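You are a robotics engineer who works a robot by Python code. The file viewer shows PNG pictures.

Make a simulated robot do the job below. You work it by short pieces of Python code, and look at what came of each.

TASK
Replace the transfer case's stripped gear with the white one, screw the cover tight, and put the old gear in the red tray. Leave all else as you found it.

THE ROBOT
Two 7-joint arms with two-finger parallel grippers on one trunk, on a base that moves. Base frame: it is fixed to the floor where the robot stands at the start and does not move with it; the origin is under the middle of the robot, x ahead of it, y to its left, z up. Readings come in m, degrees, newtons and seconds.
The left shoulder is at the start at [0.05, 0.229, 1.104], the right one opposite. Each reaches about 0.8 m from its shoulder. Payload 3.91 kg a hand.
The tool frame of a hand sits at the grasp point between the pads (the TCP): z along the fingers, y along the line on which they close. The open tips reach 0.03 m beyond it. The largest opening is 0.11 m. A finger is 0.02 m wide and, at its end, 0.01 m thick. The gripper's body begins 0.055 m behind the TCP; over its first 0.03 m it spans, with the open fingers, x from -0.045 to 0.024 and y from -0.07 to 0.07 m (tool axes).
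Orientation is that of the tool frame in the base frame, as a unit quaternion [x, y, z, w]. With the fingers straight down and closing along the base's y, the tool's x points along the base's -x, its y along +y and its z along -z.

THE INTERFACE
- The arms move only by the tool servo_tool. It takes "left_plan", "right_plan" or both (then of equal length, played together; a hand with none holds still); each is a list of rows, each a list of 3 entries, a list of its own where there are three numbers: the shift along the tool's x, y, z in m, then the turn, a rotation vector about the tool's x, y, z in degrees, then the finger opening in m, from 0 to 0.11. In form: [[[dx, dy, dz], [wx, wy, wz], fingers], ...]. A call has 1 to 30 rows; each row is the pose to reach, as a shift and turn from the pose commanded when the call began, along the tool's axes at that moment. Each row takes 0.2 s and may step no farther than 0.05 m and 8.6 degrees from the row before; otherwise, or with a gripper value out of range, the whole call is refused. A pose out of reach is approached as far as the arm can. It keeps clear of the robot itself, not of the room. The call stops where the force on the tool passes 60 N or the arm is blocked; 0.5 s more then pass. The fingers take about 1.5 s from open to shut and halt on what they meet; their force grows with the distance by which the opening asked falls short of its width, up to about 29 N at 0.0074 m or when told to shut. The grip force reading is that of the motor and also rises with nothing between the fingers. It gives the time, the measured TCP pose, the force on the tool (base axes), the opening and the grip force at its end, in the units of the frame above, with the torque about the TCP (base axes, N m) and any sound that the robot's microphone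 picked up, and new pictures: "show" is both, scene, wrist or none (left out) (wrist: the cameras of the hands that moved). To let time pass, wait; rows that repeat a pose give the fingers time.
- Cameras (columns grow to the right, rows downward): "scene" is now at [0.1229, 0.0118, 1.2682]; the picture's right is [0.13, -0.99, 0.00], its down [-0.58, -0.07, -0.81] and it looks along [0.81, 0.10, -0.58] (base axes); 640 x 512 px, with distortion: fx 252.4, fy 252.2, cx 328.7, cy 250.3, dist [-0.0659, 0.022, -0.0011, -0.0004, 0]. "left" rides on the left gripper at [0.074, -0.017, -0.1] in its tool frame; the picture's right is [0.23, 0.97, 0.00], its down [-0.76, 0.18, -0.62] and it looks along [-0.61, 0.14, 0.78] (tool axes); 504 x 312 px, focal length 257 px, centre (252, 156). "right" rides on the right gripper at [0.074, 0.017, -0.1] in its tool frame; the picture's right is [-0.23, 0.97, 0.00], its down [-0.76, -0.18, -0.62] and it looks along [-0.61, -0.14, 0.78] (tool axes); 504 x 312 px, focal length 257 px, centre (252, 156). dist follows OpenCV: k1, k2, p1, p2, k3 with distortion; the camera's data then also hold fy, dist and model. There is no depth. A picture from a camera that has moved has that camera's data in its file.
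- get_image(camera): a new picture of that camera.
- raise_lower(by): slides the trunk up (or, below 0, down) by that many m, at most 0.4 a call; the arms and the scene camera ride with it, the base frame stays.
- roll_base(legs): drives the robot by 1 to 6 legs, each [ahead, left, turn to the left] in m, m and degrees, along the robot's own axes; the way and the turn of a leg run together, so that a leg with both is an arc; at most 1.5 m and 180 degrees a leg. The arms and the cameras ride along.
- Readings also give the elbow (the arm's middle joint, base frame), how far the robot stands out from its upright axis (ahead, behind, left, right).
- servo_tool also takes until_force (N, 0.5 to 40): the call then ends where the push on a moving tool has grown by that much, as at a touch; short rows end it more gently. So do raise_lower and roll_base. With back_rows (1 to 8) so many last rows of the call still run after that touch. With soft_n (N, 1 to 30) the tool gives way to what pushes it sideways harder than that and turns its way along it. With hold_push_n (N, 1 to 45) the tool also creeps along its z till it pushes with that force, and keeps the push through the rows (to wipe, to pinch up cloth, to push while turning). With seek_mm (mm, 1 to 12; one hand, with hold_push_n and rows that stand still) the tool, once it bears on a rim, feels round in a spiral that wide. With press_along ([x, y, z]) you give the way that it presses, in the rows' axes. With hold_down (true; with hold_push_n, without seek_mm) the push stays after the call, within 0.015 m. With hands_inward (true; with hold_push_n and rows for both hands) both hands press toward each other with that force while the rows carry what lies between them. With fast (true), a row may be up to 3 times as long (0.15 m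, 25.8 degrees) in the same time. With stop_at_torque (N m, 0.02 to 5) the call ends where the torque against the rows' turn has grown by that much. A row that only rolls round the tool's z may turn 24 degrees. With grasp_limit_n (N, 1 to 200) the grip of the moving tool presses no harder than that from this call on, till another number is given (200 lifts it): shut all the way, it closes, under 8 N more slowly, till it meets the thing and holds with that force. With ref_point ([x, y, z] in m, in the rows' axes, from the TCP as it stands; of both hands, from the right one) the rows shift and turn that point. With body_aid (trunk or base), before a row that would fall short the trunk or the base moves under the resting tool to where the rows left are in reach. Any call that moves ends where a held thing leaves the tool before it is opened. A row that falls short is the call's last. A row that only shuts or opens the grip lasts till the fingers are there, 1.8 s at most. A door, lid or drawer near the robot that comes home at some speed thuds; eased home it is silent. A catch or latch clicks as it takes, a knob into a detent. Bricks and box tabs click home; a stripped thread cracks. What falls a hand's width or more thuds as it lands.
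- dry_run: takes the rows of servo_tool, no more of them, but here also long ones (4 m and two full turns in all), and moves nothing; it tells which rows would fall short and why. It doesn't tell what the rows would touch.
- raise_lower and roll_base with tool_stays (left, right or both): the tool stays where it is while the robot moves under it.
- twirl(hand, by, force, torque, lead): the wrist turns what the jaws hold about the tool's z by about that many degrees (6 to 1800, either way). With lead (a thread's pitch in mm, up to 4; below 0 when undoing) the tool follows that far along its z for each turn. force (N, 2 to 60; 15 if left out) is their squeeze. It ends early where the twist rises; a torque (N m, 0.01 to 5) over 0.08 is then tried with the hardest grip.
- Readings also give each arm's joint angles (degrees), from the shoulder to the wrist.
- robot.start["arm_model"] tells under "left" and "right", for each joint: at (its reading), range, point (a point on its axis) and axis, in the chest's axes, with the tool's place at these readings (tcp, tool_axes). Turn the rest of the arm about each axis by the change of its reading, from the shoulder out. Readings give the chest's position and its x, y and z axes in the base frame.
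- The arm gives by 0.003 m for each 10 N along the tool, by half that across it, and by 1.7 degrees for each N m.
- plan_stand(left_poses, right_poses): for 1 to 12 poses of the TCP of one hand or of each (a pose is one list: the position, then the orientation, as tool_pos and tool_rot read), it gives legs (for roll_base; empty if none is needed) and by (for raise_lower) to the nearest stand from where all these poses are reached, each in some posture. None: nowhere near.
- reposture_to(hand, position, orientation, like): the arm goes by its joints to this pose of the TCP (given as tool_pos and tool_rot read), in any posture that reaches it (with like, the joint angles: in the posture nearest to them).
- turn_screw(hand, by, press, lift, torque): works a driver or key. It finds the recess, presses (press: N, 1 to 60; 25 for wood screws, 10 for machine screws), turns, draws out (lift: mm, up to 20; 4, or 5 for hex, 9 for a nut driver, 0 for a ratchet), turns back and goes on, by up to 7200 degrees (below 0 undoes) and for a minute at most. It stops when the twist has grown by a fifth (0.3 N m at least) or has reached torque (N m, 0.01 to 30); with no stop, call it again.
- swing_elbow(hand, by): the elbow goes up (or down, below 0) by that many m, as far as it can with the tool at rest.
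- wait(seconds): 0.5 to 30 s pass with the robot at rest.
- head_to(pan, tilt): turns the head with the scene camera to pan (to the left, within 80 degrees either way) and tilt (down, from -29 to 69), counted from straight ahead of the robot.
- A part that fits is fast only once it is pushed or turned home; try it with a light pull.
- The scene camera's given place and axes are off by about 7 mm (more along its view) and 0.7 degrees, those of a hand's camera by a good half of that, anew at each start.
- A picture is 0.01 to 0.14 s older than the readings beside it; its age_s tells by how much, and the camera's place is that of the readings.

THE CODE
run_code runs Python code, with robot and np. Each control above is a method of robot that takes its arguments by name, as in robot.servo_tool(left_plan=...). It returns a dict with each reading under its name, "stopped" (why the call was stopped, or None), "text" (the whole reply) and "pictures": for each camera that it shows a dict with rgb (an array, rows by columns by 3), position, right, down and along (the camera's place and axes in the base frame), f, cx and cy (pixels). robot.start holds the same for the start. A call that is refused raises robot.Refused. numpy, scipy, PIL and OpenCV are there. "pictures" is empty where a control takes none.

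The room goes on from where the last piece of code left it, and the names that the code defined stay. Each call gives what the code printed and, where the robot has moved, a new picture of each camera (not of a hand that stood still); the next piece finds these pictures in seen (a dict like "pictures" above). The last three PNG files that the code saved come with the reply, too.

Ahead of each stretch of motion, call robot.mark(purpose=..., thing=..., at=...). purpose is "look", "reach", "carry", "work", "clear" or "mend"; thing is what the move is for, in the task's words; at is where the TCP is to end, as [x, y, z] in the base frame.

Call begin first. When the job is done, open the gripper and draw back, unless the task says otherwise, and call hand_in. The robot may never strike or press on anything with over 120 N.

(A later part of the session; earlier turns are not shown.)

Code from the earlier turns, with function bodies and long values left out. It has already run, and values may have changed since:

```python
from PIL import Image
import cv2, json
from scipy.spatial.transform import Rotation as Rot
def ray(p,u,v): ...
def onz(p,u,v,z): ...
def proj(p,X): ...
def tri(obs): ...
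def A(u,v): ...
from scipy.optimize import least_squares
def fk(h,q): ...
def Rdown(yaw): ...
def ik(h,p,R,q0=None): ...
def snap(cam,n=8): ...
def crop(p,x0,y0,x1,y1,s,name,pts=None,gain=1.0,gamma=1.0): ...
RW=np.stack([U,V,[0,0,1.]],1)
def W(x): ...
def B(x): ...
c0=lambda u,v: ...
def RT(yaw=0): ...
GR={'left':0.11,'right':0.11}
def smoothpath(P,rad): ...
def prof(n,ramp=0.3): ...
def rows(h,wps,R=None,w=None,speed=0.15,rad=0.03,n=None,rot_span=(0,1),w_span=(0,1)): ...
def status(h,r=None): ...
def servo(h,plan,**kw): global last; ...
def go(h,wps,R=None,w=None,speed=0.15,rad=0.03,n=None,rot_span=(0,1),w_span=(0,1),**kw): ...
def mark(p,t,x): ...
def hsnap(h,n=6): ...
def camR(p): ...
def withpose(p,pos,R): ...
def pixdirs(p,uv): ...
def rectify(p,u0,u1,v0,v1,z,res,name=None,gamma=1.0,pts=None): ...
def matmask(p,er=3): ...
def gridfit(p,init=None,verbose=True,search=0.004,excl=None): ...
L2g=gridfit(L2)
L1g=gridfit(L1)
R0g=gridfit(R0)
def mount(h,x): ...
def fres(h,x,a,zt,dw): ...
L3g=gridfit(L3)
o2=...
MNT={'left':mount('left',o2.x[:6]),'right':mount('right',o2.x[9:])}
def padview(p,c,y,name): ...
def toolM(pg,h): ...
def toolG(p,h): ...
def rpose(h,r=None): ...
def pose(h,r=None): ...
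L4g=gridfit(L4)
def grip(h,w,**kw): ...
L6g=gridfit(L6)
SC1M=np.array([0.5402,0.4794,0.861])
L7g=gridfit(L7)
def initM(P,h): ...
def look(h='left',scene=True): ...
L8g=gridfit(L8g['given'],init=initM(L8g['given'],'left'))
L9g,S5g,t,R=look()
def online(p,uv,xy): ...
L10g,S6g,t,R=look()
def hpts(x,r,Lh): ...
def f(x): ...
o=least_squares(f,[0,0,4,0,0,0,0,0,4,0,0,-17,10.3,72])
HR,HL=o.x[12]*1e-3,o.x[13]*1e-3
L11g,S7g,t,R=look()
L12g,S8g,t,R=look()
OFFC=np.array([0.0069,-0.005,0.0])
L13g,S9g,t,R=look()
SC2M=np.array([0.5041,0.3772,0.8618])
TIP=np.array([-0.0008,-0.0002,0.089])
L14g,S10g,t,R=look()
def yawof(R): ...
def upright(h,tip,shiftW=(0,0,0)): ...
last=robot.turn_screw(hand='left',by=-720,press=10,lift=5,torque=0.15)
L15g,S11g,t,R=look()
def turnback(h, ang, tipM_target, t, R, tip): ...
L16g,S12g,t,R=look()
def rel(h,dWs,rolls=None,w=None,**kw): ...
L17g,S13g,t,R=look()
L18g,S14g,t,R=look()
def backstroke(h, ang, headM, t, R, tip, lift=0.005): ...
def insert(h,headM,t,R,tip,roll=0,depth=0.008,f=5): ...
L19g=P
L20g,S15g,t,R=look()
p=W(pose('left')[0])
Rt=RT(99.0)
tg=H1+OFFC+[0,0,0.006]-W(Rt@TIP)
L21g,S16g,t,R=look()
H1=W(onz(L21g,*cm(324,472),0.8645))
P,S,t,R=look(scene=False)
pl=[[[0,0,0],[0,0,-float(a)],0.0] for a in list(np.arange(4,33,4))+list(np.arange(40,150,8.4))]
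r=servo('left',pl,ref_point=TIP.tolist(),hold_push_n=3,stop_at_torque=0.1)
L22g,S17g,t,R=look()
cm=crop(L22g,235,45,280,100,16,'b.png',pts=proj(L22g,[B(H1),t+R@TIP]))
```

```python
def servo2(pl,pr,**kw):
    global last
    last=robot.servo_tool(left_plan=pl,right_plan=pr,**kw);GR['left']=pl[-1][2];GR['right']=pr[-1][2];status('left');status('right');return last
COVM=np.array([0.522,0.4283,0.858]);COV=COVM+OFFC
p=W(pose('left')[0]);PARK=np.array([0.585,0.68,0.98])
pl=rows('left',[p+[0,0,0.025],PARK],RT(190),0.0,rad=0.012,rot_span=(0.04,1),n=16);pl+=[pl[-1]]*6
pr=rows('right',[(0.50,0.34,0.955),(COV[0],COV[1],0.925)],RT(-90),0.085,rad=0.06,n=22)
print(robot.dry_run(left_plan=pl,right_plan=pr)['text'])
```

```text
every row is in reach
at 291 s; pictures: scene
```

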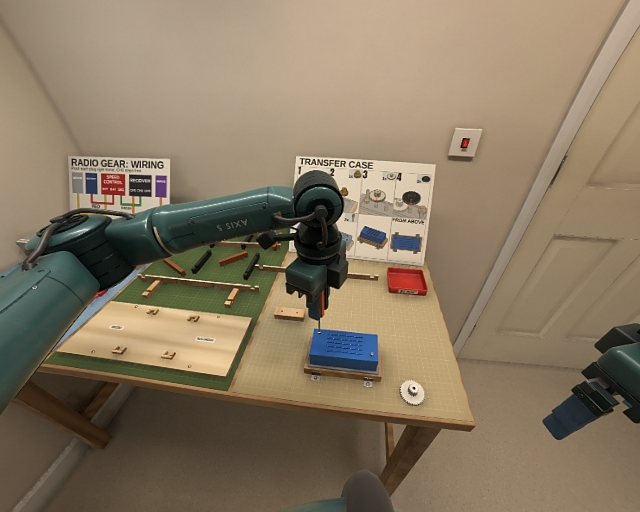

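```python
mark('clear','rear-left cover screw',PARK)
rel('left',[(0.0002,0.0002,z) for z in (0.001,0.003,0.007,0.012)],[2,2,2,2])
L23g,S18g,t,R=look();cm=crop(L23g,235,45,280,100,16,'a.png',pts=proj(L23g,[B(H1),t+R@TIP]))
```

```text
left t 291.8 W [0.5476 0.4744 0.9639] zaxis [ 0.0002  0.0028 -1.    ] yaw -113.61 F [ 0.   0.2 -0.7] T [-0.01  0.05  0.02] w 0.0177 g 28.7 q [86.9, 25.4, -78.6, 101.3, -90.7, 100.6, 142.1] stop None []
cor 0.72 n 37794 tool M [0.5403 0.478  0.9638] [-0.0029  0.006  -1.    ] given [0.5469 0.4746 0.9637] [-0.0009  0.0027 -1.    ] off [ 0.0066 -0.0034 -0.0001]
at 292 s; pictures: scene, left, a.png
```

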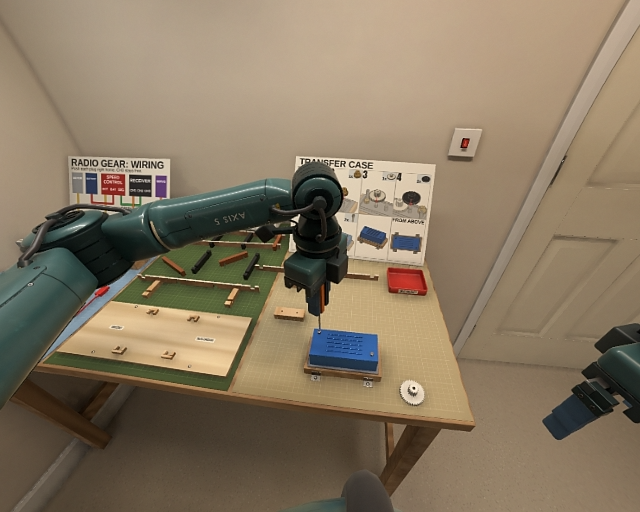

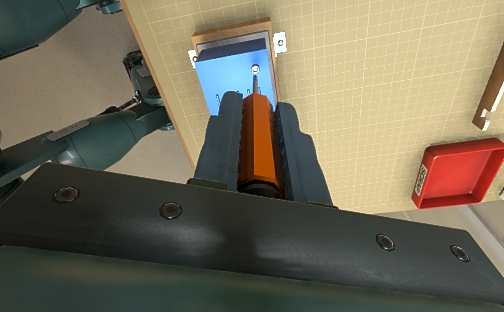

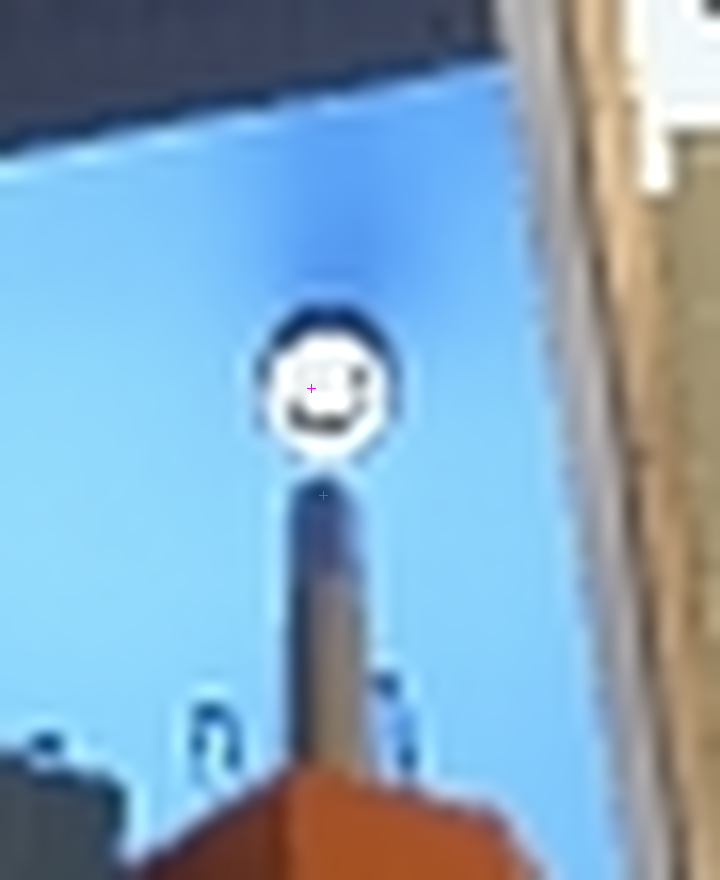

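```python
pl=rows('left',[PARK],RT(190),0.0,n=12);pl+=[pl[-1]]*7
pr=rows('right',[(0.50,0.34,0.955),(COV[0],COV[1],0.92)],RT(-90),0.085,rad=0.06,n=19)
mark('reach','cover',(COV[0],COV[1],0.862))
servo2(pl,pr)
R1g,S19g,t,R=look('right');L24g,_,tl,Rl=look('left',False)
rectify(R1g,0.47,0.575,0.34,0.51,0.858,0.00015,'a.png',pts=[COVM,W(t),SC1M,SC2M]);crop(L24g,330,90,480,220,7,'b.png')
```

```text
left t 296.2 W [0.5863 0.6795 0.9804] zaxis [-0.0029  0.0034 -1.    ] yaw -169.90 F [ 0.6 -0.5 -0.3] T [-0.01 -0.01  0.01] w 0.0177 g 28.7 q [86.8, 53.0, -75.0, 99.0, -89.9, 102.8, 55.9] stop None []
right t 296.2 W [0.529  0.4231 0.9219] zaxis [ 0.0044 -0.0008 -1.    ] yaw -90.15 F [-0.1  0.1 -0.1] T [-0.02  0.    0.01] w 0.085 g 0.0 q [84.1, 13.3, -83.1, 96.7, -95.3, 96.1, -7.0] stop None []
cor 0.65 n 28266 tool M [0.5222 0.4264 0.9218] [ 0.0012  0.0057 -1.    ] given [0.5306 0.4226 0.9217] [ 0.0033 -0.001  -1.    ] off [ 0.0084 -0.0038 -0.0001]
cor 0.55 n 25452 tool M [0.5784 0.6837 0.9801] [-0.0007  0.0051 -1.    ] given [0.5855 0.6798 0.9799] [-0.0034  0.0024 -1.    ] off [ 0.0072 -0.0039 -0.0002]
at 296 s; pictures: scene, right, left, a.png, b.png
```

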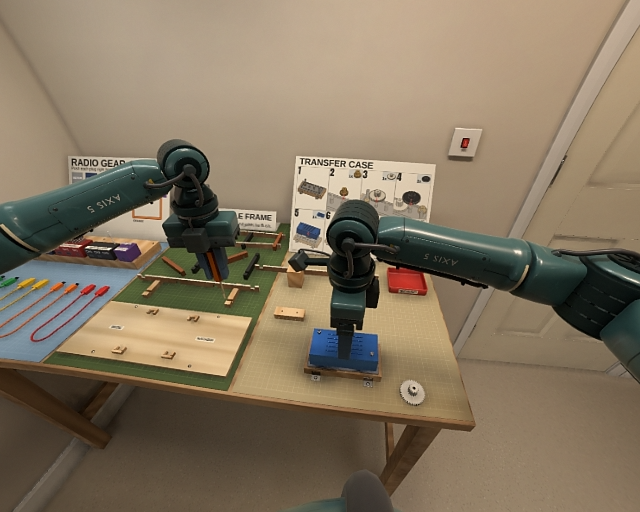

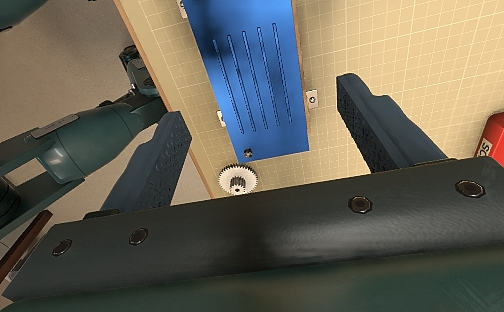

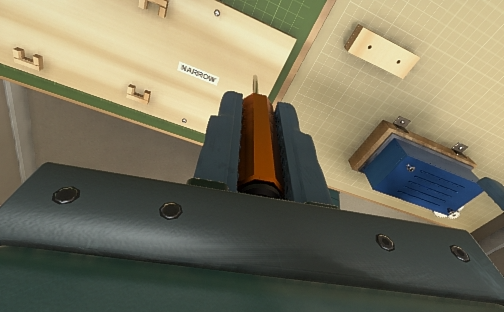

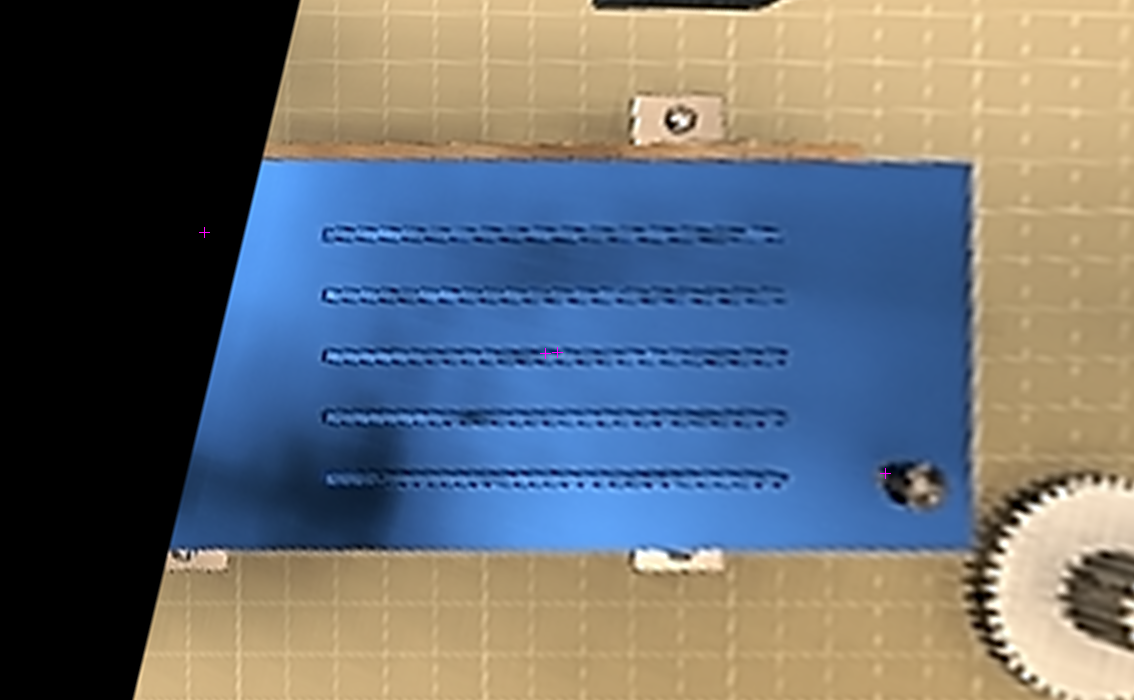

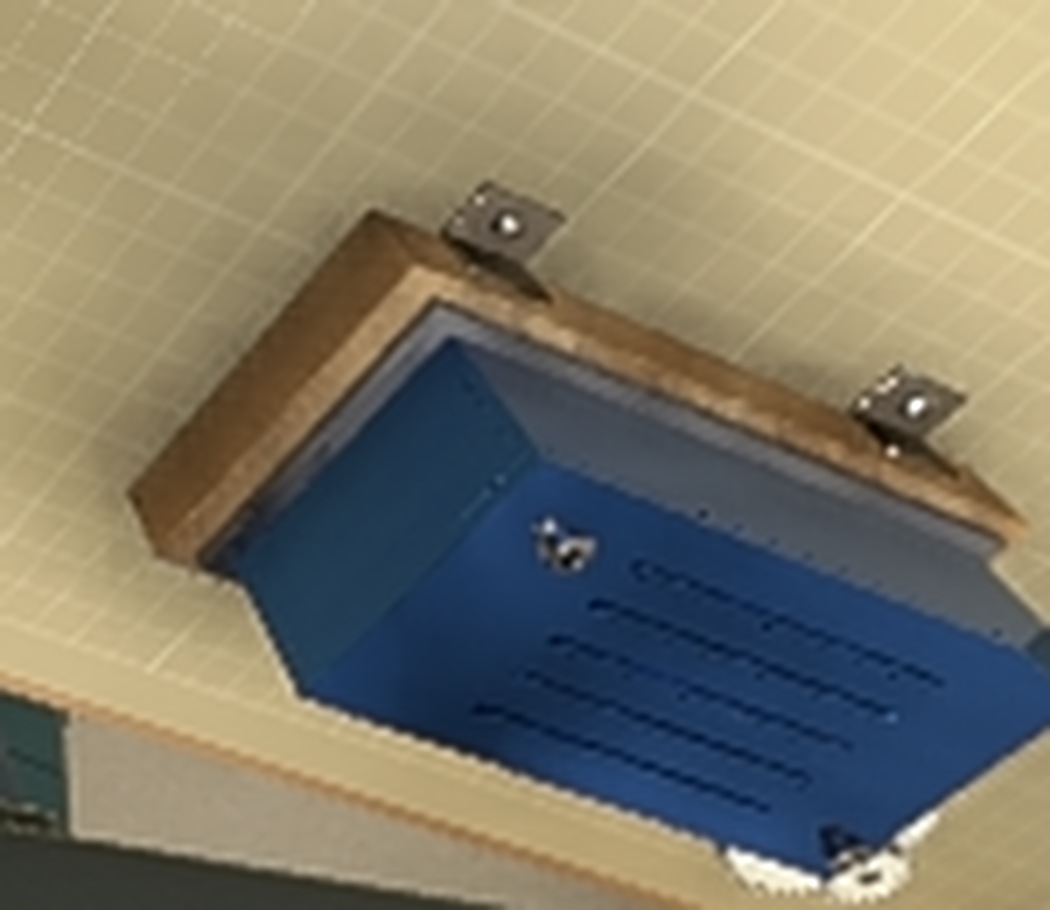

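```python
p=W(pose('right')[0]);tg=np.array([p[0]-0.0004,p[1]+0.001,0.864])
go('right',[tg],RT(-90),0.072,speed=0.07)
grip('right',0.0,grasp_limit_n=16)
R2g,S20g,t,R=look('right');COVSEAT=pose('right');COVSEATM=(t,R)
rectify(R2g,0.47,0.575,0.34,0.51,0.858,0.00015,'a.png',pts=[COVM,W(t),SC1M,SC2M])
```

```text
right t 297.7 W [0.5291 0.4243 0.8634] zaxis [-0.0052 -0.0036 -1.    ] yaw -90.05 F [-0.1  0.2  0.3] T [ 0.   -0.01  0.  ] w 0.0737 g 0.1 q [78.9, 13.2, -87.6, 95.5, -100.4, 91.1, -7.9] stop None []
right t 298.8 W [0.5301 0.4242 0.8638] zaxis [-0.0012 -0.0016 -1.    ] yaw -89.89 F [ 2.9 -0.3  0.1] T [-0.   -0.06  0.  ] w 0.058 g 14.1 q [79.0, 13.3, -87.6, 95.5, -100.6, 91.0, -8.1] stop None []
cor 0.78 n 28356 tool M [0.5214 0.4272 0.8634] [-0.0055  0.003  -1.    ] given [0.53   0.4241 0.8633] [-0.0027 -0.003  -1.    ] off [ 0.0086 -0.0031 -0.0001]
at 299 s; pictures: scene, right, a.png
```

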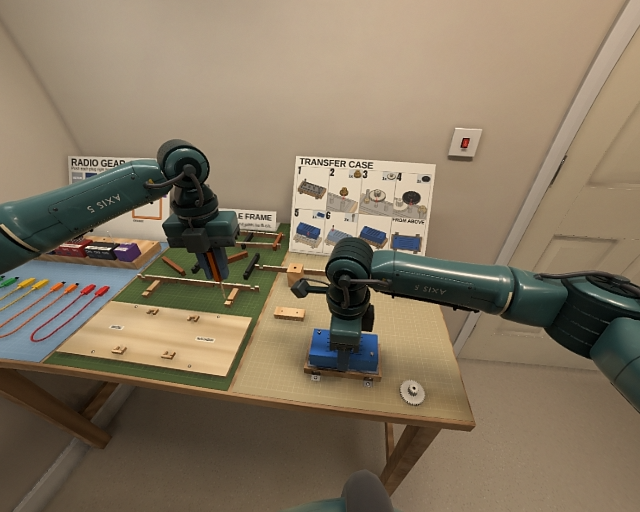

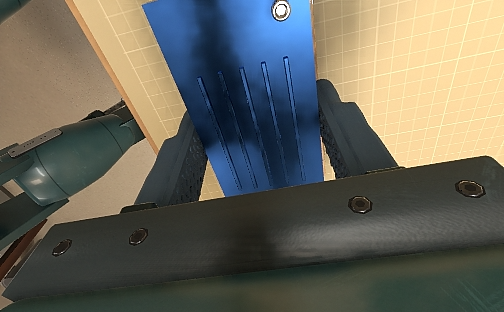

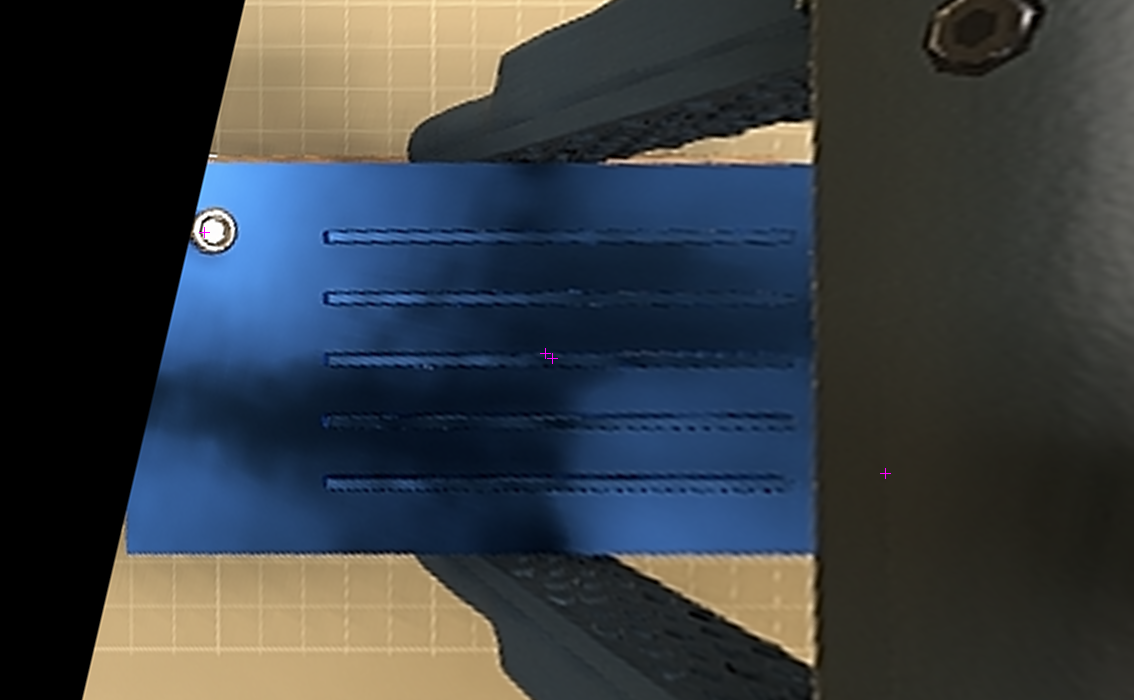

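```python
COVDOWN=np.array([0.665,0.44,0.843])
mark('carry','cover',COVDOWN)
rel('right',[(0.0005,0,z) for z in (0.001,0.003,0.006,0.01,0.015,0.02,0.025,0.03,0.035,0.04,0.045,0.05,0.055)],until_force=8)
R3g,S21g,t,R=look('right');L25g,_,tl,Rl=look('left',False)
crop(L25g,330,90,504,250,6,'a.png',gamma=0.7);crop(S21g,295,305,395,385,10,'b.png',gamma=0.7)
```

```text
right t 301.8 W [0.5296 0.4238 0.9181] zaxis [-0.0024 -0.0032 -1.    ] yaw -89.89 F [-0.2  0.3 -0.9] T [0.01 0.   0.  ] w 0.058 g 14.4 q [83.8, 13.1, -83.5, 96.4, -95.2, 95.9, -7.3] stop None []
cor 0.78 n 23907 tool M [0.5216 0.4272 0.9184] [-0.0077  0.0035 -1.    ] given [0.53   0.4245 0.9181] [-0.0035 -0.0033 -1.    ] off [ 0.0084 -0.0027 -0.0003]
cor 0.52 n 26112 tool M [0.5784 0.6838 0.9799] [-0.0007  0.0046 -1.    ] given [0.5855 0.6799 0.9799] [-0.0035  0.0025 -1.    ] off [ 0.0071 -0.0039 -0.    ]
at 302 s; pictures: scene, right, a.png, b.png
```

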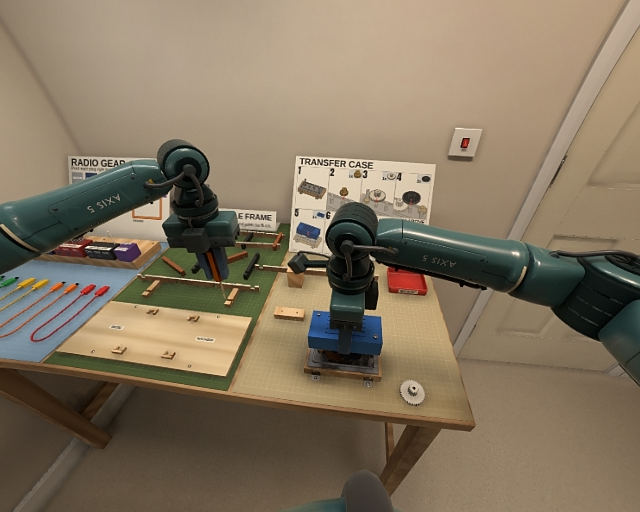

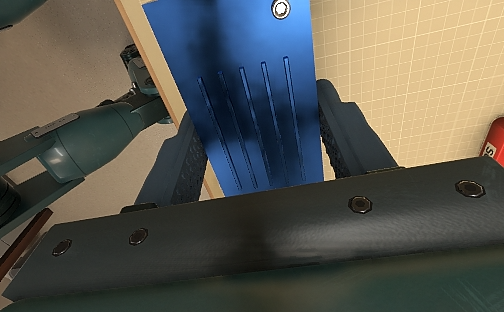

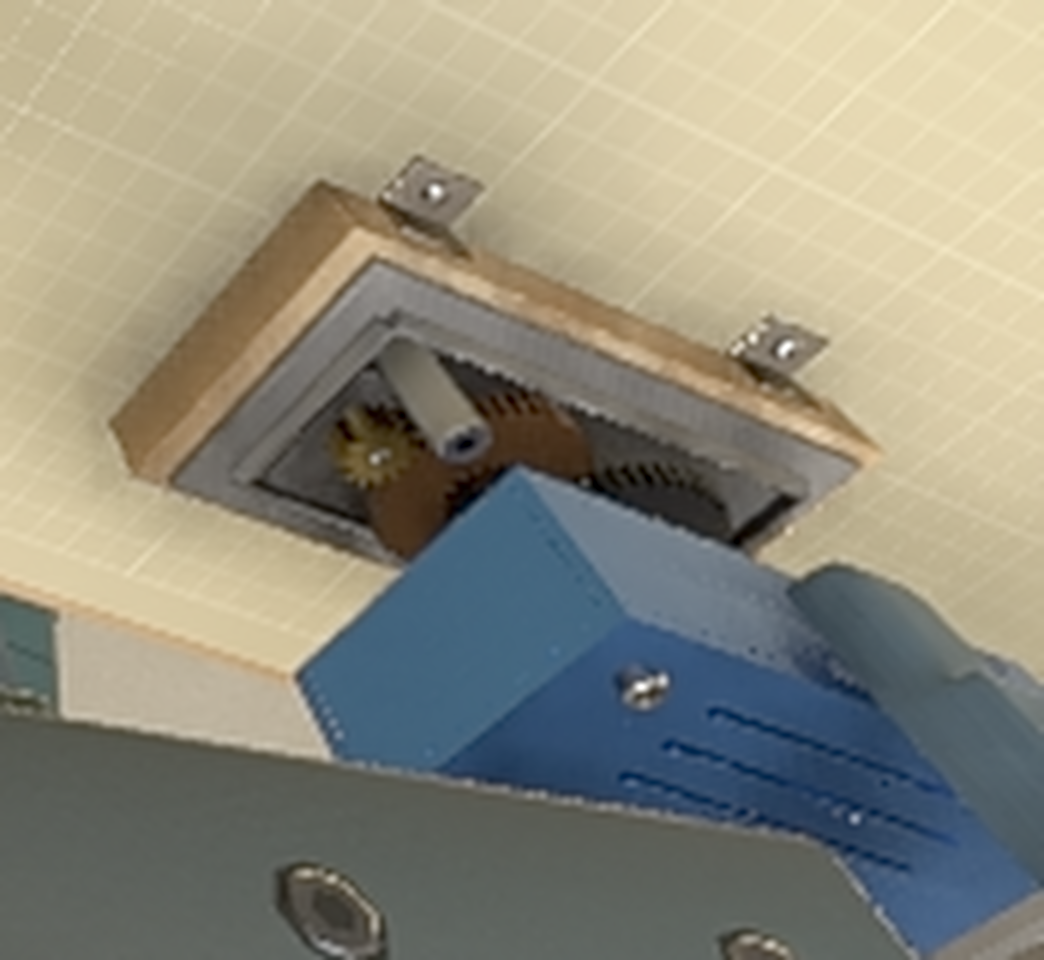

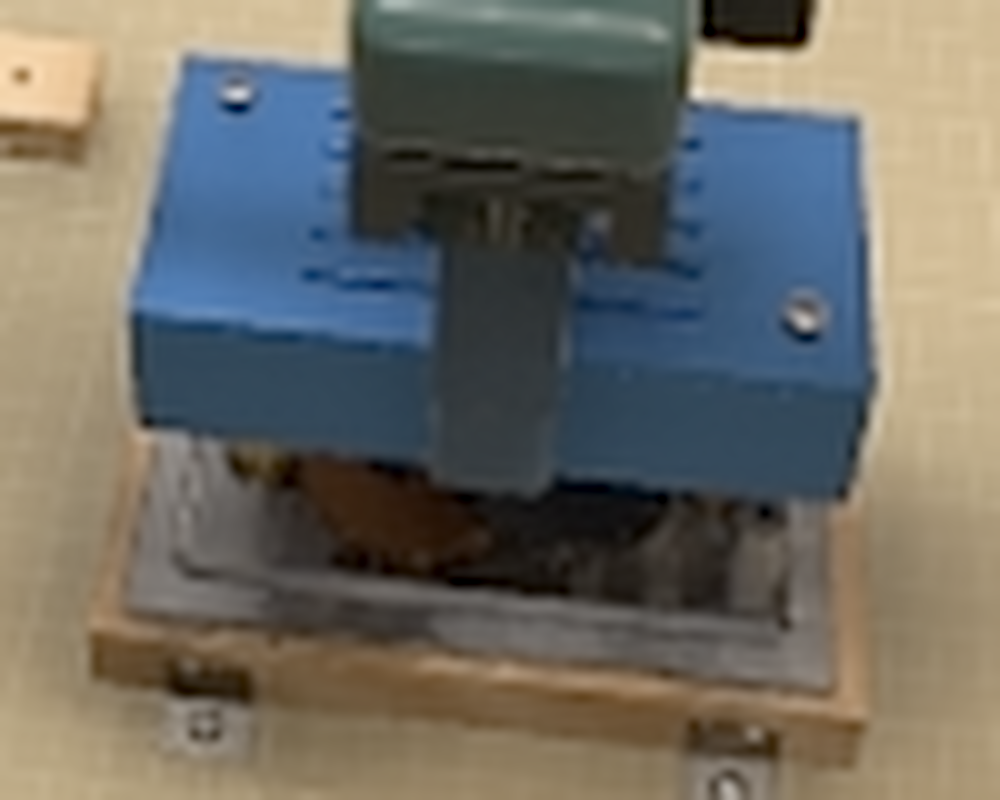

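```python
COVDOWN=np.array([0.645,0.424,0.843])
mark('carry','cover',COVDOWN)
go('right',[(0.60,0.424,0.921),(0.645,0.424,0.905),(0.645,0.424,0.852)],RT(-90),0.0,speed=0.08,rad=0.025)
rel('right',[(0,0,-z) for z in np.arange(0.002,0.0161,0.002)],until_force=3)
R4g,S22g,t,R=look('right');L26g,_,tl,Rl=look('left',False)
c1=crop(L26g,345,115,485,215,9,'a.png',gamma=0.6);c2=crop(S22g,300,325,390,385,13,'b.png',gamma=0.7)
```

```text
right t 304.4 W [0.6448 0.4226 0.8509] zaxis [ 0.0003  0.0072 -1.    ] yaw -89.89 F [-0.1  0.4 -1.8] T [ 0.01  0.   -0.02] w 0.058 g 15.0 q [80.1, 4.9, -87.0, 64.1, -99.7, 87.3, -30.9] stop None []
right t 306.7 W [0.6438 0.4224 0.8393] zaxis [ 0.0003  0.0072 -1.    ] yaw -89.99 F [ 0.4  0.  -0.5] T [-0.02 -0.03 -0.01] w 0.058 g 14.3 q [79.0, 4.6, -87.6, 63.2, -100.3, 86.1, -31.3] stop stopped in row 8 (right hand): the force on the tool changed by as much as was asked; the commanded pose now lies on the row's line, as far along as the tool got []
cor 0.74 n 31083 tool M [0.6368 0.4268 0.8396] [-0.0017  0.0121 -0.9999] given [0.6448 0.423  0.8393] [ 0.0009  0.0073 -1.    ] off [ 0.0079 -0.0039 -0.0004]
cor 0.50 n 19650 tool M [0.5783 0.6838 0.9798] [-0.0011  0.0044 -1.    ] given [0.5856 0.6798 0.9798] [-0.0036  0.0025 -1.    ] off [ 0.0072 -0.004   0.0001]
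at 307 s; pictures: scene, right, a.png, b.png
```

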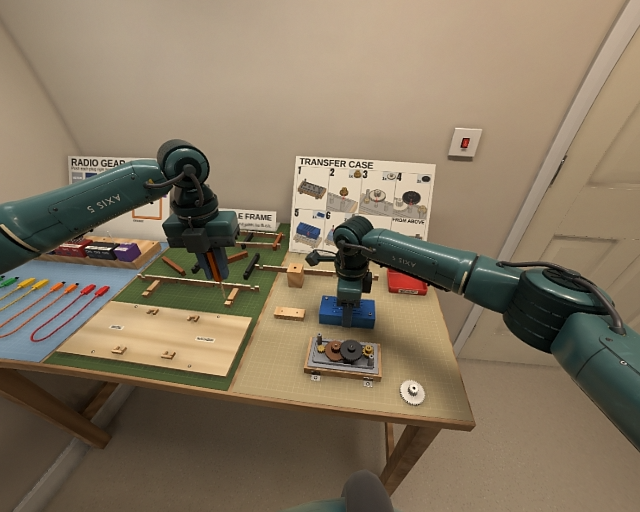

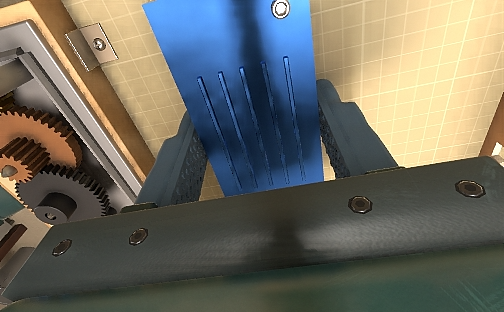

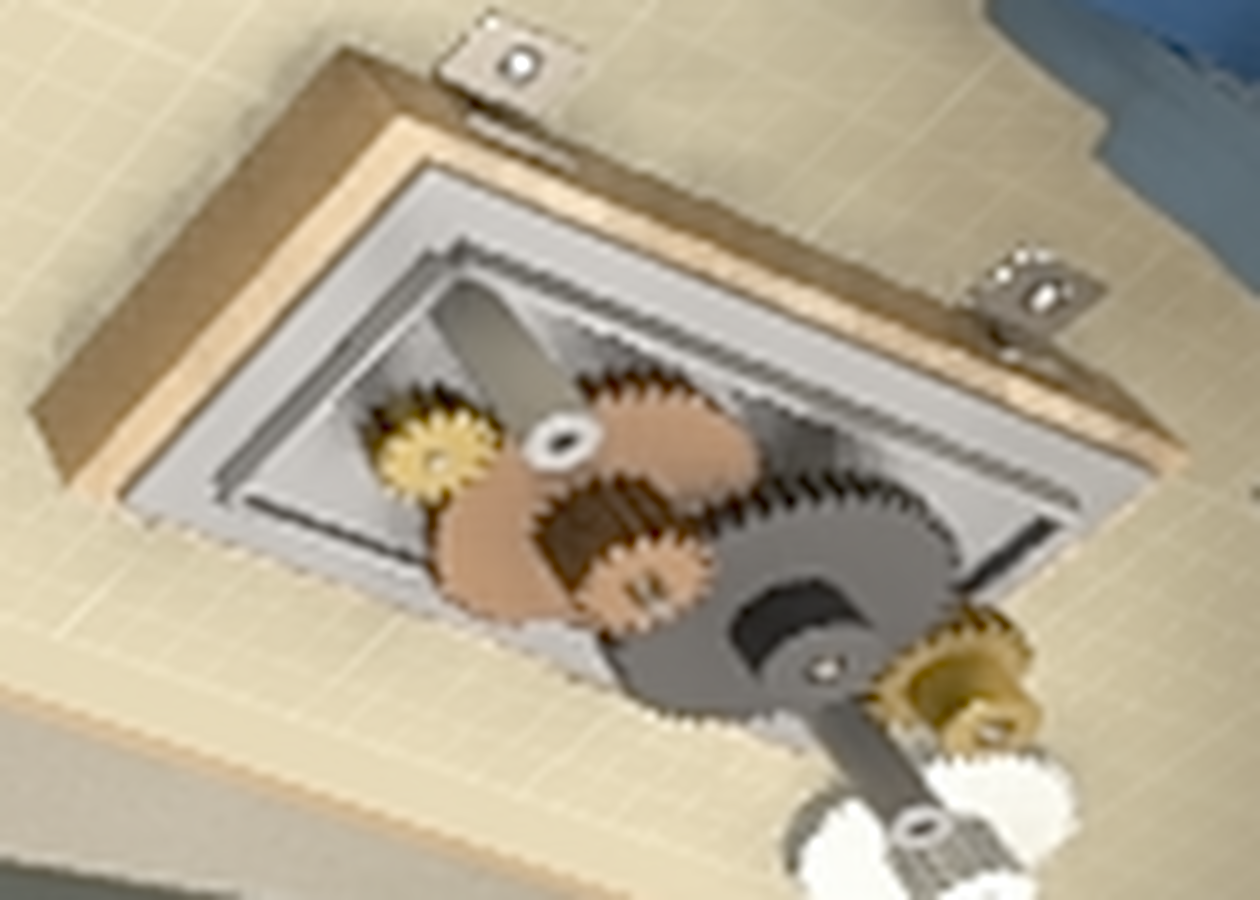

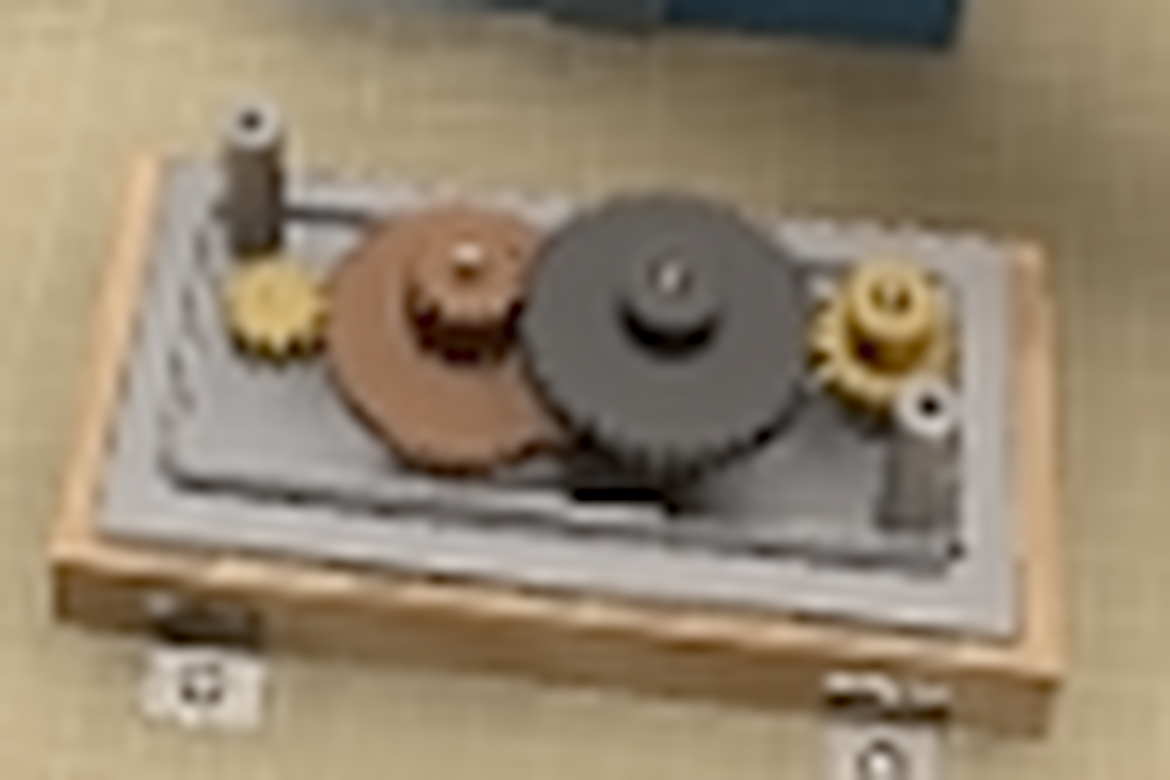

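```python
COVREST=pose('right');COVRESTM=(t,R)
c3=crop(R4g,0,90,140,240,8,'a.png',gamma=0.6)
for n,a,b in [('post1',c1(563,440),c2(251,121)),('post2',c1(922,828),c2(928,405)),('pinion',c1(437,460),c2(276,303)),('brown shaft',c1(655,598),c2(466,257)),('black shaft',c1(826,668),c2(672,276)),('brass',c1(992,732),c2(892,295))]:
    X,e=tri([(L26g,*a),(S22g,*b)]);print(n,W(X),e)
```

```text
post1 [0.5399 0.4792 0.8558] [0.0001, 0.0001]
post2 [0.5038 0.3773 0.856 ] [0.0, 0.0]
pinion [0.5215 0.4728 0.8371] [0.0, 0.0]
brown shaft [0.5221 0.4445 0.8531] [0.0, 0.0]
black shaft [0.5218 0.4142 0.8542] [0.0, 0.0]
brass [0.5219 0.3824 0.8544] [0.0004, 0.0004]
at 307 s; pictures: a.png
```

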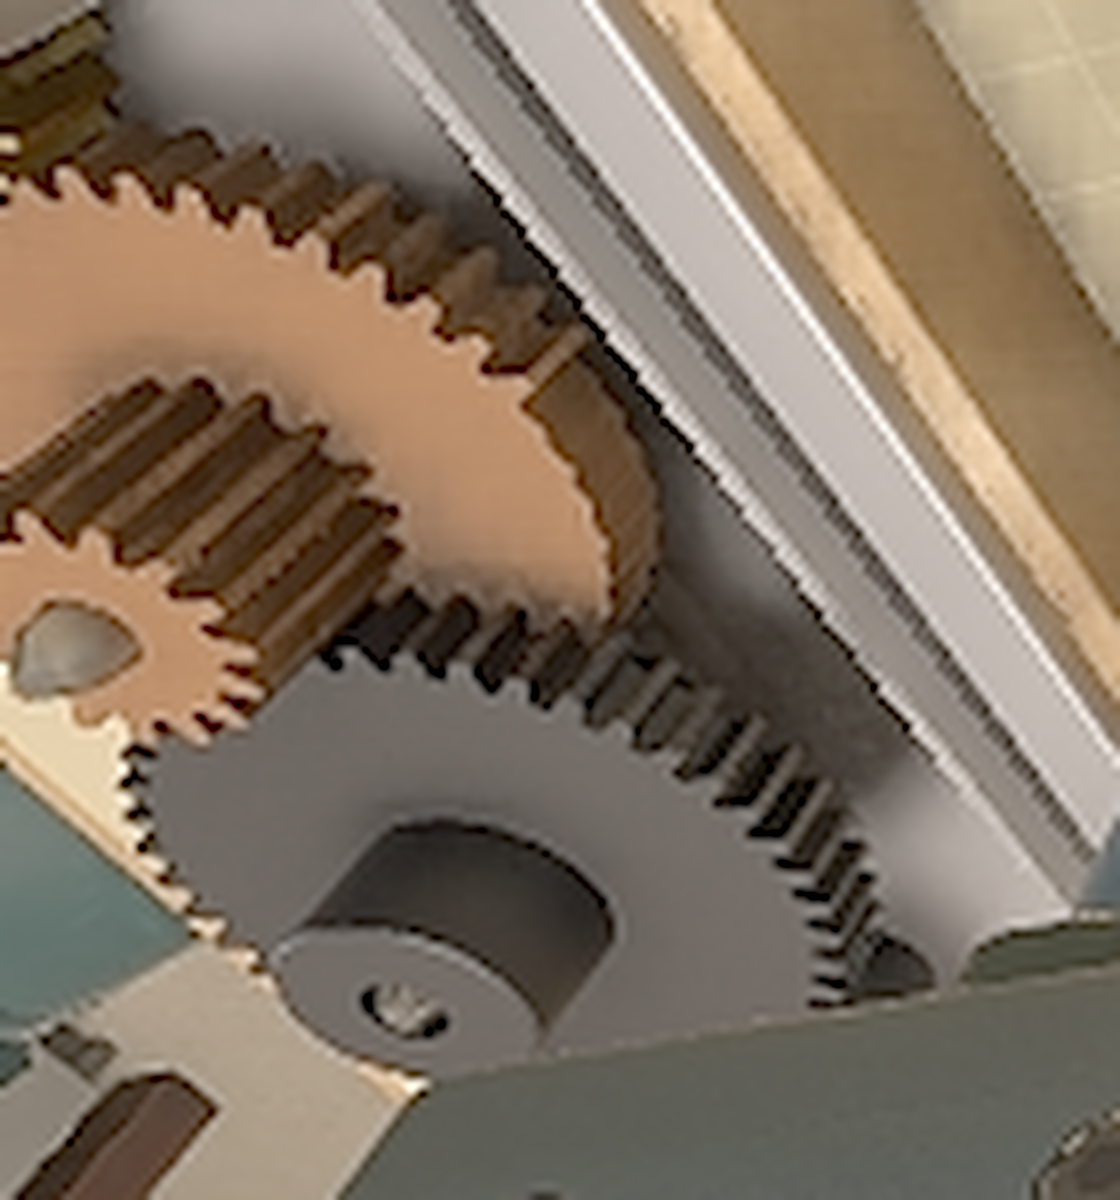

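```python
SH_W=np.array([0.5219,0.4444]);SH_B=np.array([0.5219,0.4142]);SH_P=np.array([0.5219,0.4727]);SH_O=np.array([0.5219,0.3820])
def circ(c,r,z,n=72):
    a=np.linspace(0,2*np.pi,n,endpoint=False);return np.c_[c[0]+r*np.cos(a),c[1]+r*np.sin(a),np.full(n,z)]@RW.T
def overlay(p,box,s,name,curves,gamma=0.7):
    f=crop(p,*box,s,name,gamma=gamma);im=np.array(Image.open(name))
    for k,C in enumerate(curves):
        for u,v in proj(p,C): cv2.circle(im,(int(round((u-box[0]+.5)*s-.5)),int(round((v-box[1]+.5)*s-.5))),1,[(255,0,255),(0,255,0),(0,200,255)][k%3],-1)
    Image.fromarray(im).save(name);return f
print(online(R4g,c3(405,1008),SH_B),online(R4g,c3(80,640),SH_W),online(R4g,c3(38,682),SH_W))
def fitcirc(p,pix,c=None,z=None,r=None):
    def un(x): return (c if c is not None else x[:2]),(z if z is not None else x[2]),(r if r is not None else x[3])
    P0=np.array([W(onz(p,*a,z if z is not None else 0.84)) for a in pix])
    def f(x):
        cc_,zz,rr=un(x);return [1000*(np.linalg.norm(W(onz(p,*a,zz))[:2]-cc_)-rr) for a in pix]
    o_=least_squares(f,[*P0.mean(0),0.01]);return un(o_.x),o_.fun.round(2)
print('hub top',fitcirc(R4g,[c3(*a) for a in [(268,965),(310,928),(400,930),(490,975),(540,1035),(330,1050),(420,1078)]],c=SH_B))
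print('hub foot',fitcirc(R4g,[c3(*a) for a in [(385,830),(450,820),(540,850),(600,895),(614,935)]],c=SH_B))
print('brown tips',fitcirc(R4g,[c3(*a) for a in [(62,168),(120,173),(185,187),(250,207),(315,233),(375,262),(430,298),(482,337),(528,377)]],c=SH_W,r=0.023))
print('brown tips low',fitcirc(R4g,[c3(*a) for a in [(205,130),(268,145),(325,162),(385,185),(440,215),(495,250),(540,290),(585,325)]],c=SH_W,r=0.023))
print('black tips',fitcirc(R4g,[c3(*a) for a in [(405,648),(465,660),(520,680),(575,700),(630,725),(720,782),(790,865),(825,945)]],c=SH_B,r=0.023))
print('black tips low',fitcirc(R4g,[c3(*a) for a in [(410,590),(470,598),(530,607),(585,625),(710,690),(795,745),(865,825),(890,910)]],c=SH_B,r=0.023))
overlay(R4g,(0,90,140,240),8,'a.png',[circ(SH_W,0.023,0.8355),circ(SH_W,0.009,0.850),circ(SH_B,0.023,0.844),circ(SH_B,0.008,0.854)])
c4=crop(L16g,120,0,200,65,14,'b.png')
```

```text
[0.5217 0.4144 0.8539] [0.5219 0.4445 0.8508] [0.5219 0.4443 0.8543]
hub top ((array([0.5219, 0.4142]), np.float64(0.8539324301710692), np.float64(0.008152722203878185)), array([ 0.15,  0.25,  0.35, -0.37, -0.27,  0.36, -0.45]))
hub foot ((array([0.5219, 0.4142]), np.float64(0.8447935141382754), np.float64(0.008091686546132753)), array([ 0.19,  0.31, -0.13, -0.09, -0.28]))
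brown tips ((array([0.5219, 0.4444]), np.float64(0.8361233447312144), 0.023), array([-0.15, -0.08, -0.1 , -0.07,  0.  ,  0.15,  0.03,  0.02,  0.09]))
brown tips low ((array([0.5219, 0.4444]), np.float64(0.8302145984092971), 0.023), array([-0.27, -0.28, -0.11,  0.13,  0.1 ,  0.17, -0.15,  0.29]))
black tips ((array([0.5219, 0.4142]), np.float64(0.8442209884859656), 0.023), array([ 0.59,  0.55,  0.12,  0.13,  0.16,  0.04, -1.02, -1.33]))
black tips low ((array([0.5219, 0.4142]), np.float64(0.8383173613453523), 0.023), array([-0.07, -0.22,  0.11,  0.01, -0.5 ,  0.17,  0.45,  0.47]))
at 307 s; pictures: a.png, b.png
```

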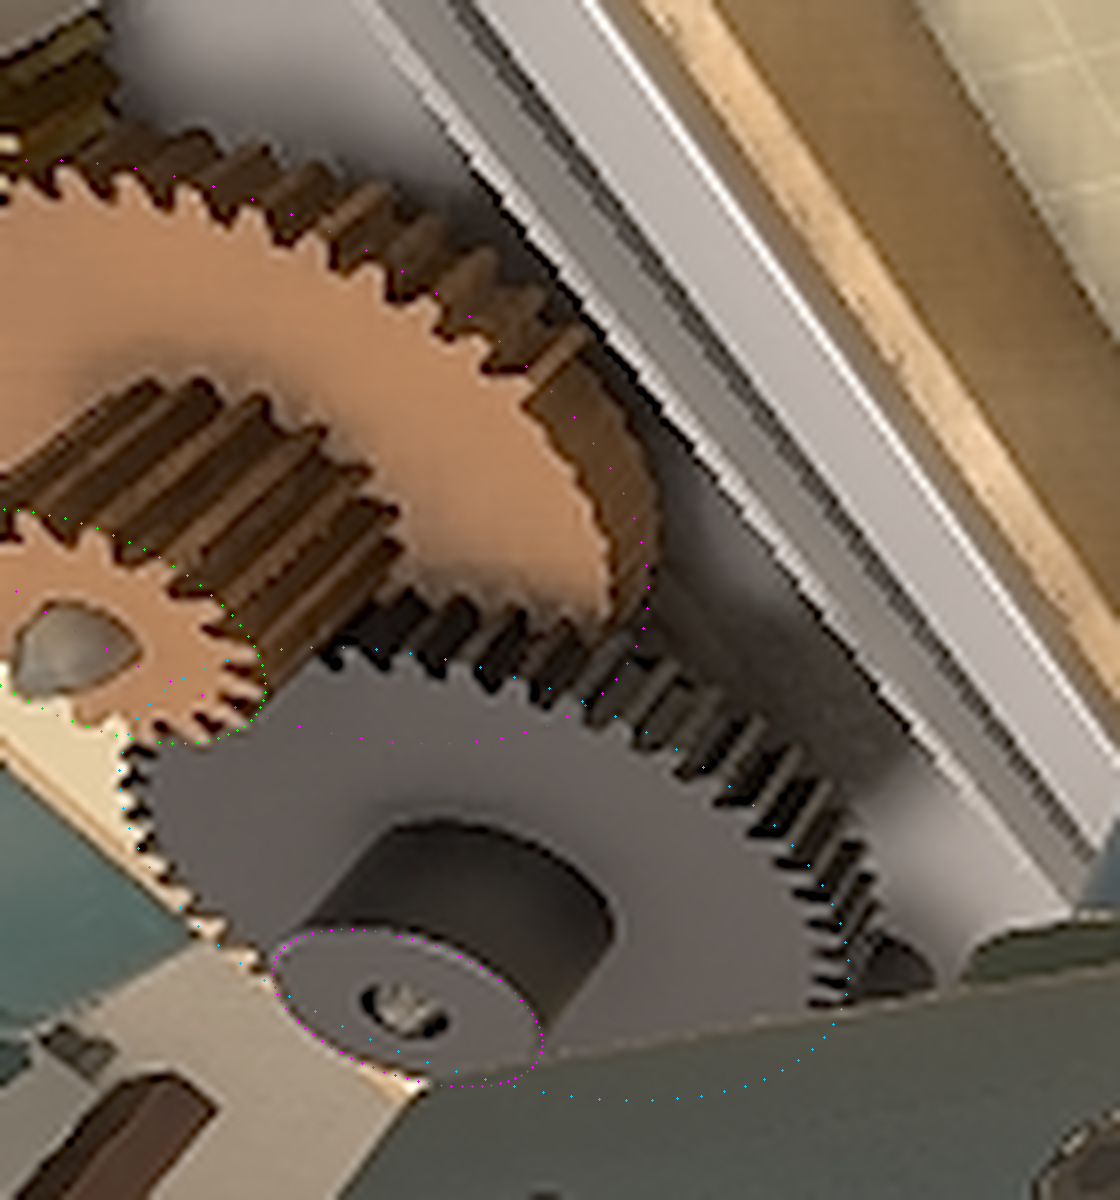

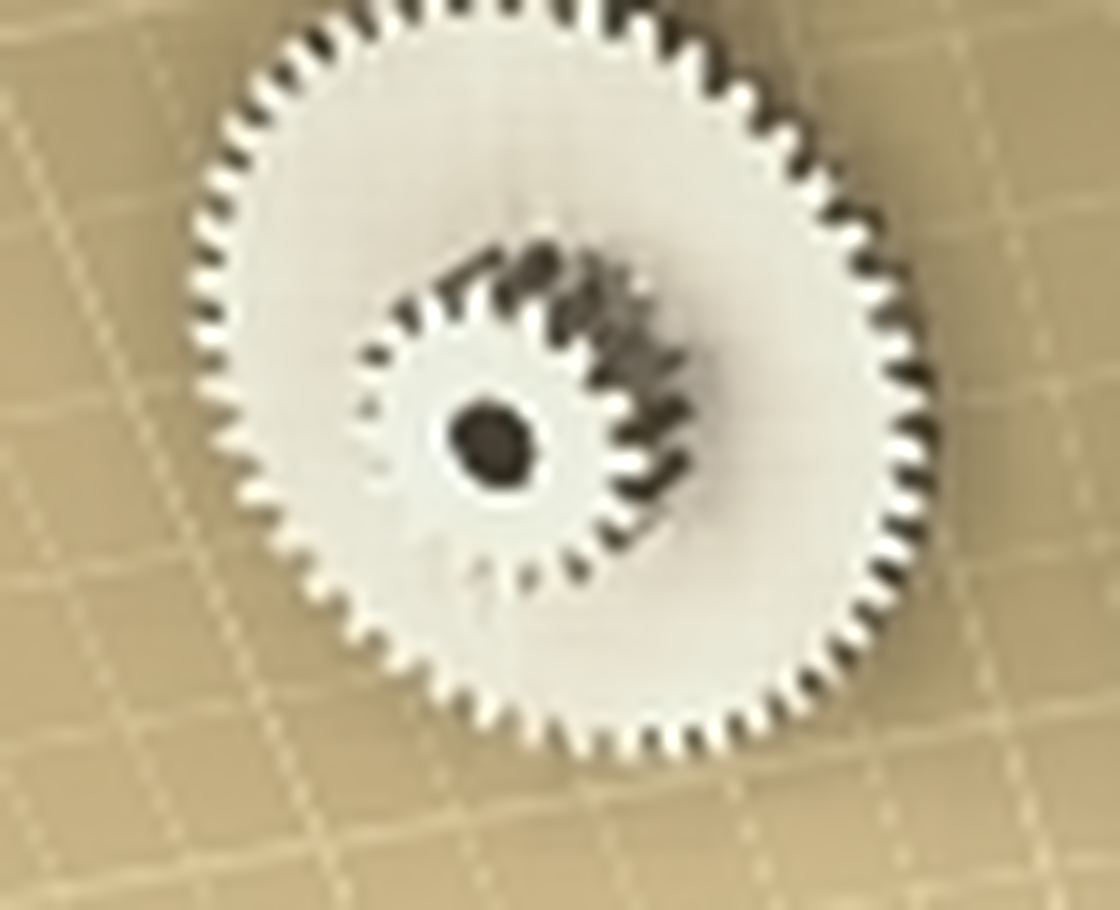

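```python
HE={'left':[L1g,L2g,L3g,L4g,L6g,L7g,L8g,L9g,L10g,L11g,L12g,L13g,L14g,L15g,L16g,L17g,L18g,L19g,L20g,L21g,L22g,L23g,L24g],'right':[R0g,R1g,R2g,R3g,R4g]}
def handeye():
    def f(x,show=False):
        out=[];Rm=Rot.from_rotvec([0,0,x[18]],degrees=True).as_matrix();c=B([0.52,0.43,0.8])
        for h,xx in (('left',x[:6]),('right',x[6:12])):
            m=mount(h,xx)
            for p in HE[h]:
                tg_,Rg=toolG(p['given'],h);Rr=Rm@camR(p)@camR(m).T;tr=c+Rm@(p['position']-c)-Rr@m['position']+B(x[15:18]*1e-3)
                q=np.array([0,0,0.05]);e=W(tr+Rr@q-tg_-Rg@q)*1e3;er=W(Rot.from_matrix(Rr@Rg.T).as_rotvec(degrees=True))
                if show: print(h,round(yawof(Rg)),e.round(1),er.round(2))
                out+=[e/0.5,er/0.09]
            out+=[fres(h,xx,x[12]*1e-3,x[13]*1e-3,x[14]*1e-3)/0.7,xx[:3]/4,xx[3:]/0.5]
        return np.r_[np.concatenate(out),(x[13]-30)/0.5]
    o_=least_squares(f,np.r_[o2.x[:6],o2.x[9:],9.7,30,2.7,6.9,-4.5,0,0]);print(o_.x);f(o_.x,True);return o_.x
xh=handeye()
```

```text
[-4.7195 -0.8757  0.2297  0.2406  0.1076 -0.0539 -5.7964 -4.3831  0.0005  0.2237  0.2295 -0.0504  9.5917 30.0348  1.9806  7.1484 -4.2916 -0.7101
  0.1455]
left 0 [ 0.2  0.8 -0.2] [0.03 0.07 0.08]
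left 0 [-1.   0.3  2. ] [ 0.15 -0.07  0.01]
left 22 [ 0.3 -0.1 -0.5] [-0.15  0.29 -0.01]
left 22 [ 0.2  0.4 -0.4] [-0.03  0.12  0.09]
left 23 [-0.8 -0.6 -1. ] [0.06 0.01 0.06]
left 22 [-0.3  0.1  0.1] [-0.   -0.03 -0.05]
left -117 [1.  0.2 0.4] [0.05 0.08 0.05]
left 14 [ 0.3 -0.1  0.5] [0.02 0.12 0.02]
left 26 [ 0.3  0.2 -0.1] [ 0.01 -0.05 -0.1 ]
left 43 [ 0.3 -0.2  0.4] [-0.01 -0.08  0.06]
left 40 [-0.1  0.7 -1.2] [ 0.06  0.01 -0.02]
left -20 [-0.3 -0.9  0. ] [ 0.06 -0.05 -0.1 ]
left -133 [0.3 0.5 0.3] [-0.08  0.16 -0.06]
left -137 [ 0.8 -0.4 -0.2] [-0.12  0.01  0.09]
left -23 [ 0.9 -0.1 -0.3] [-0.05 -0.08  0.04]
left -20 [-0.2  0.4 -0.1] [-0.02 -0.   -0.12]
left -125 [-0.   0.6 -0.3] [-0.17  0.08 -0.06]
left -8 [-0.  -1.   0.2] [-0.04  0.02  0.  ]
left -125 [ 1.7 -0.9 -0.3] [-0.08  0.06  0.09]
left 99 [-0.5  0.8 -0. ] [-0.15 -0.11 -0.02]
left -112 [ 0.7 -0.2 -0.1] [0.05 0.07 0.03]
left -114 [ 0.6 -0.3  0.2] [ 0.01  0.02 -0.  ]
left -170 [0.4 0.2 0.5] [ 0.05 -0.06 -0.05]
right 17 [-0.5  0.5  0. ] [ 0.01 -0.14 -0.03]
right -90 [-1.7  0.6 -0.1] [ 0.06 -0.07 -0.03]
right -90 [-0.8 -0.3  0.2] [ 0.07 -0.04  0.09]
right -90 [-1.  -1.3  0. ] [ 0.07  0.05 -0.05]
right -90 [-0.9  0.1  0.1] [-0.05  0.03  0.01]
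at 307 s; pictures: none, as the robot has not moved
```

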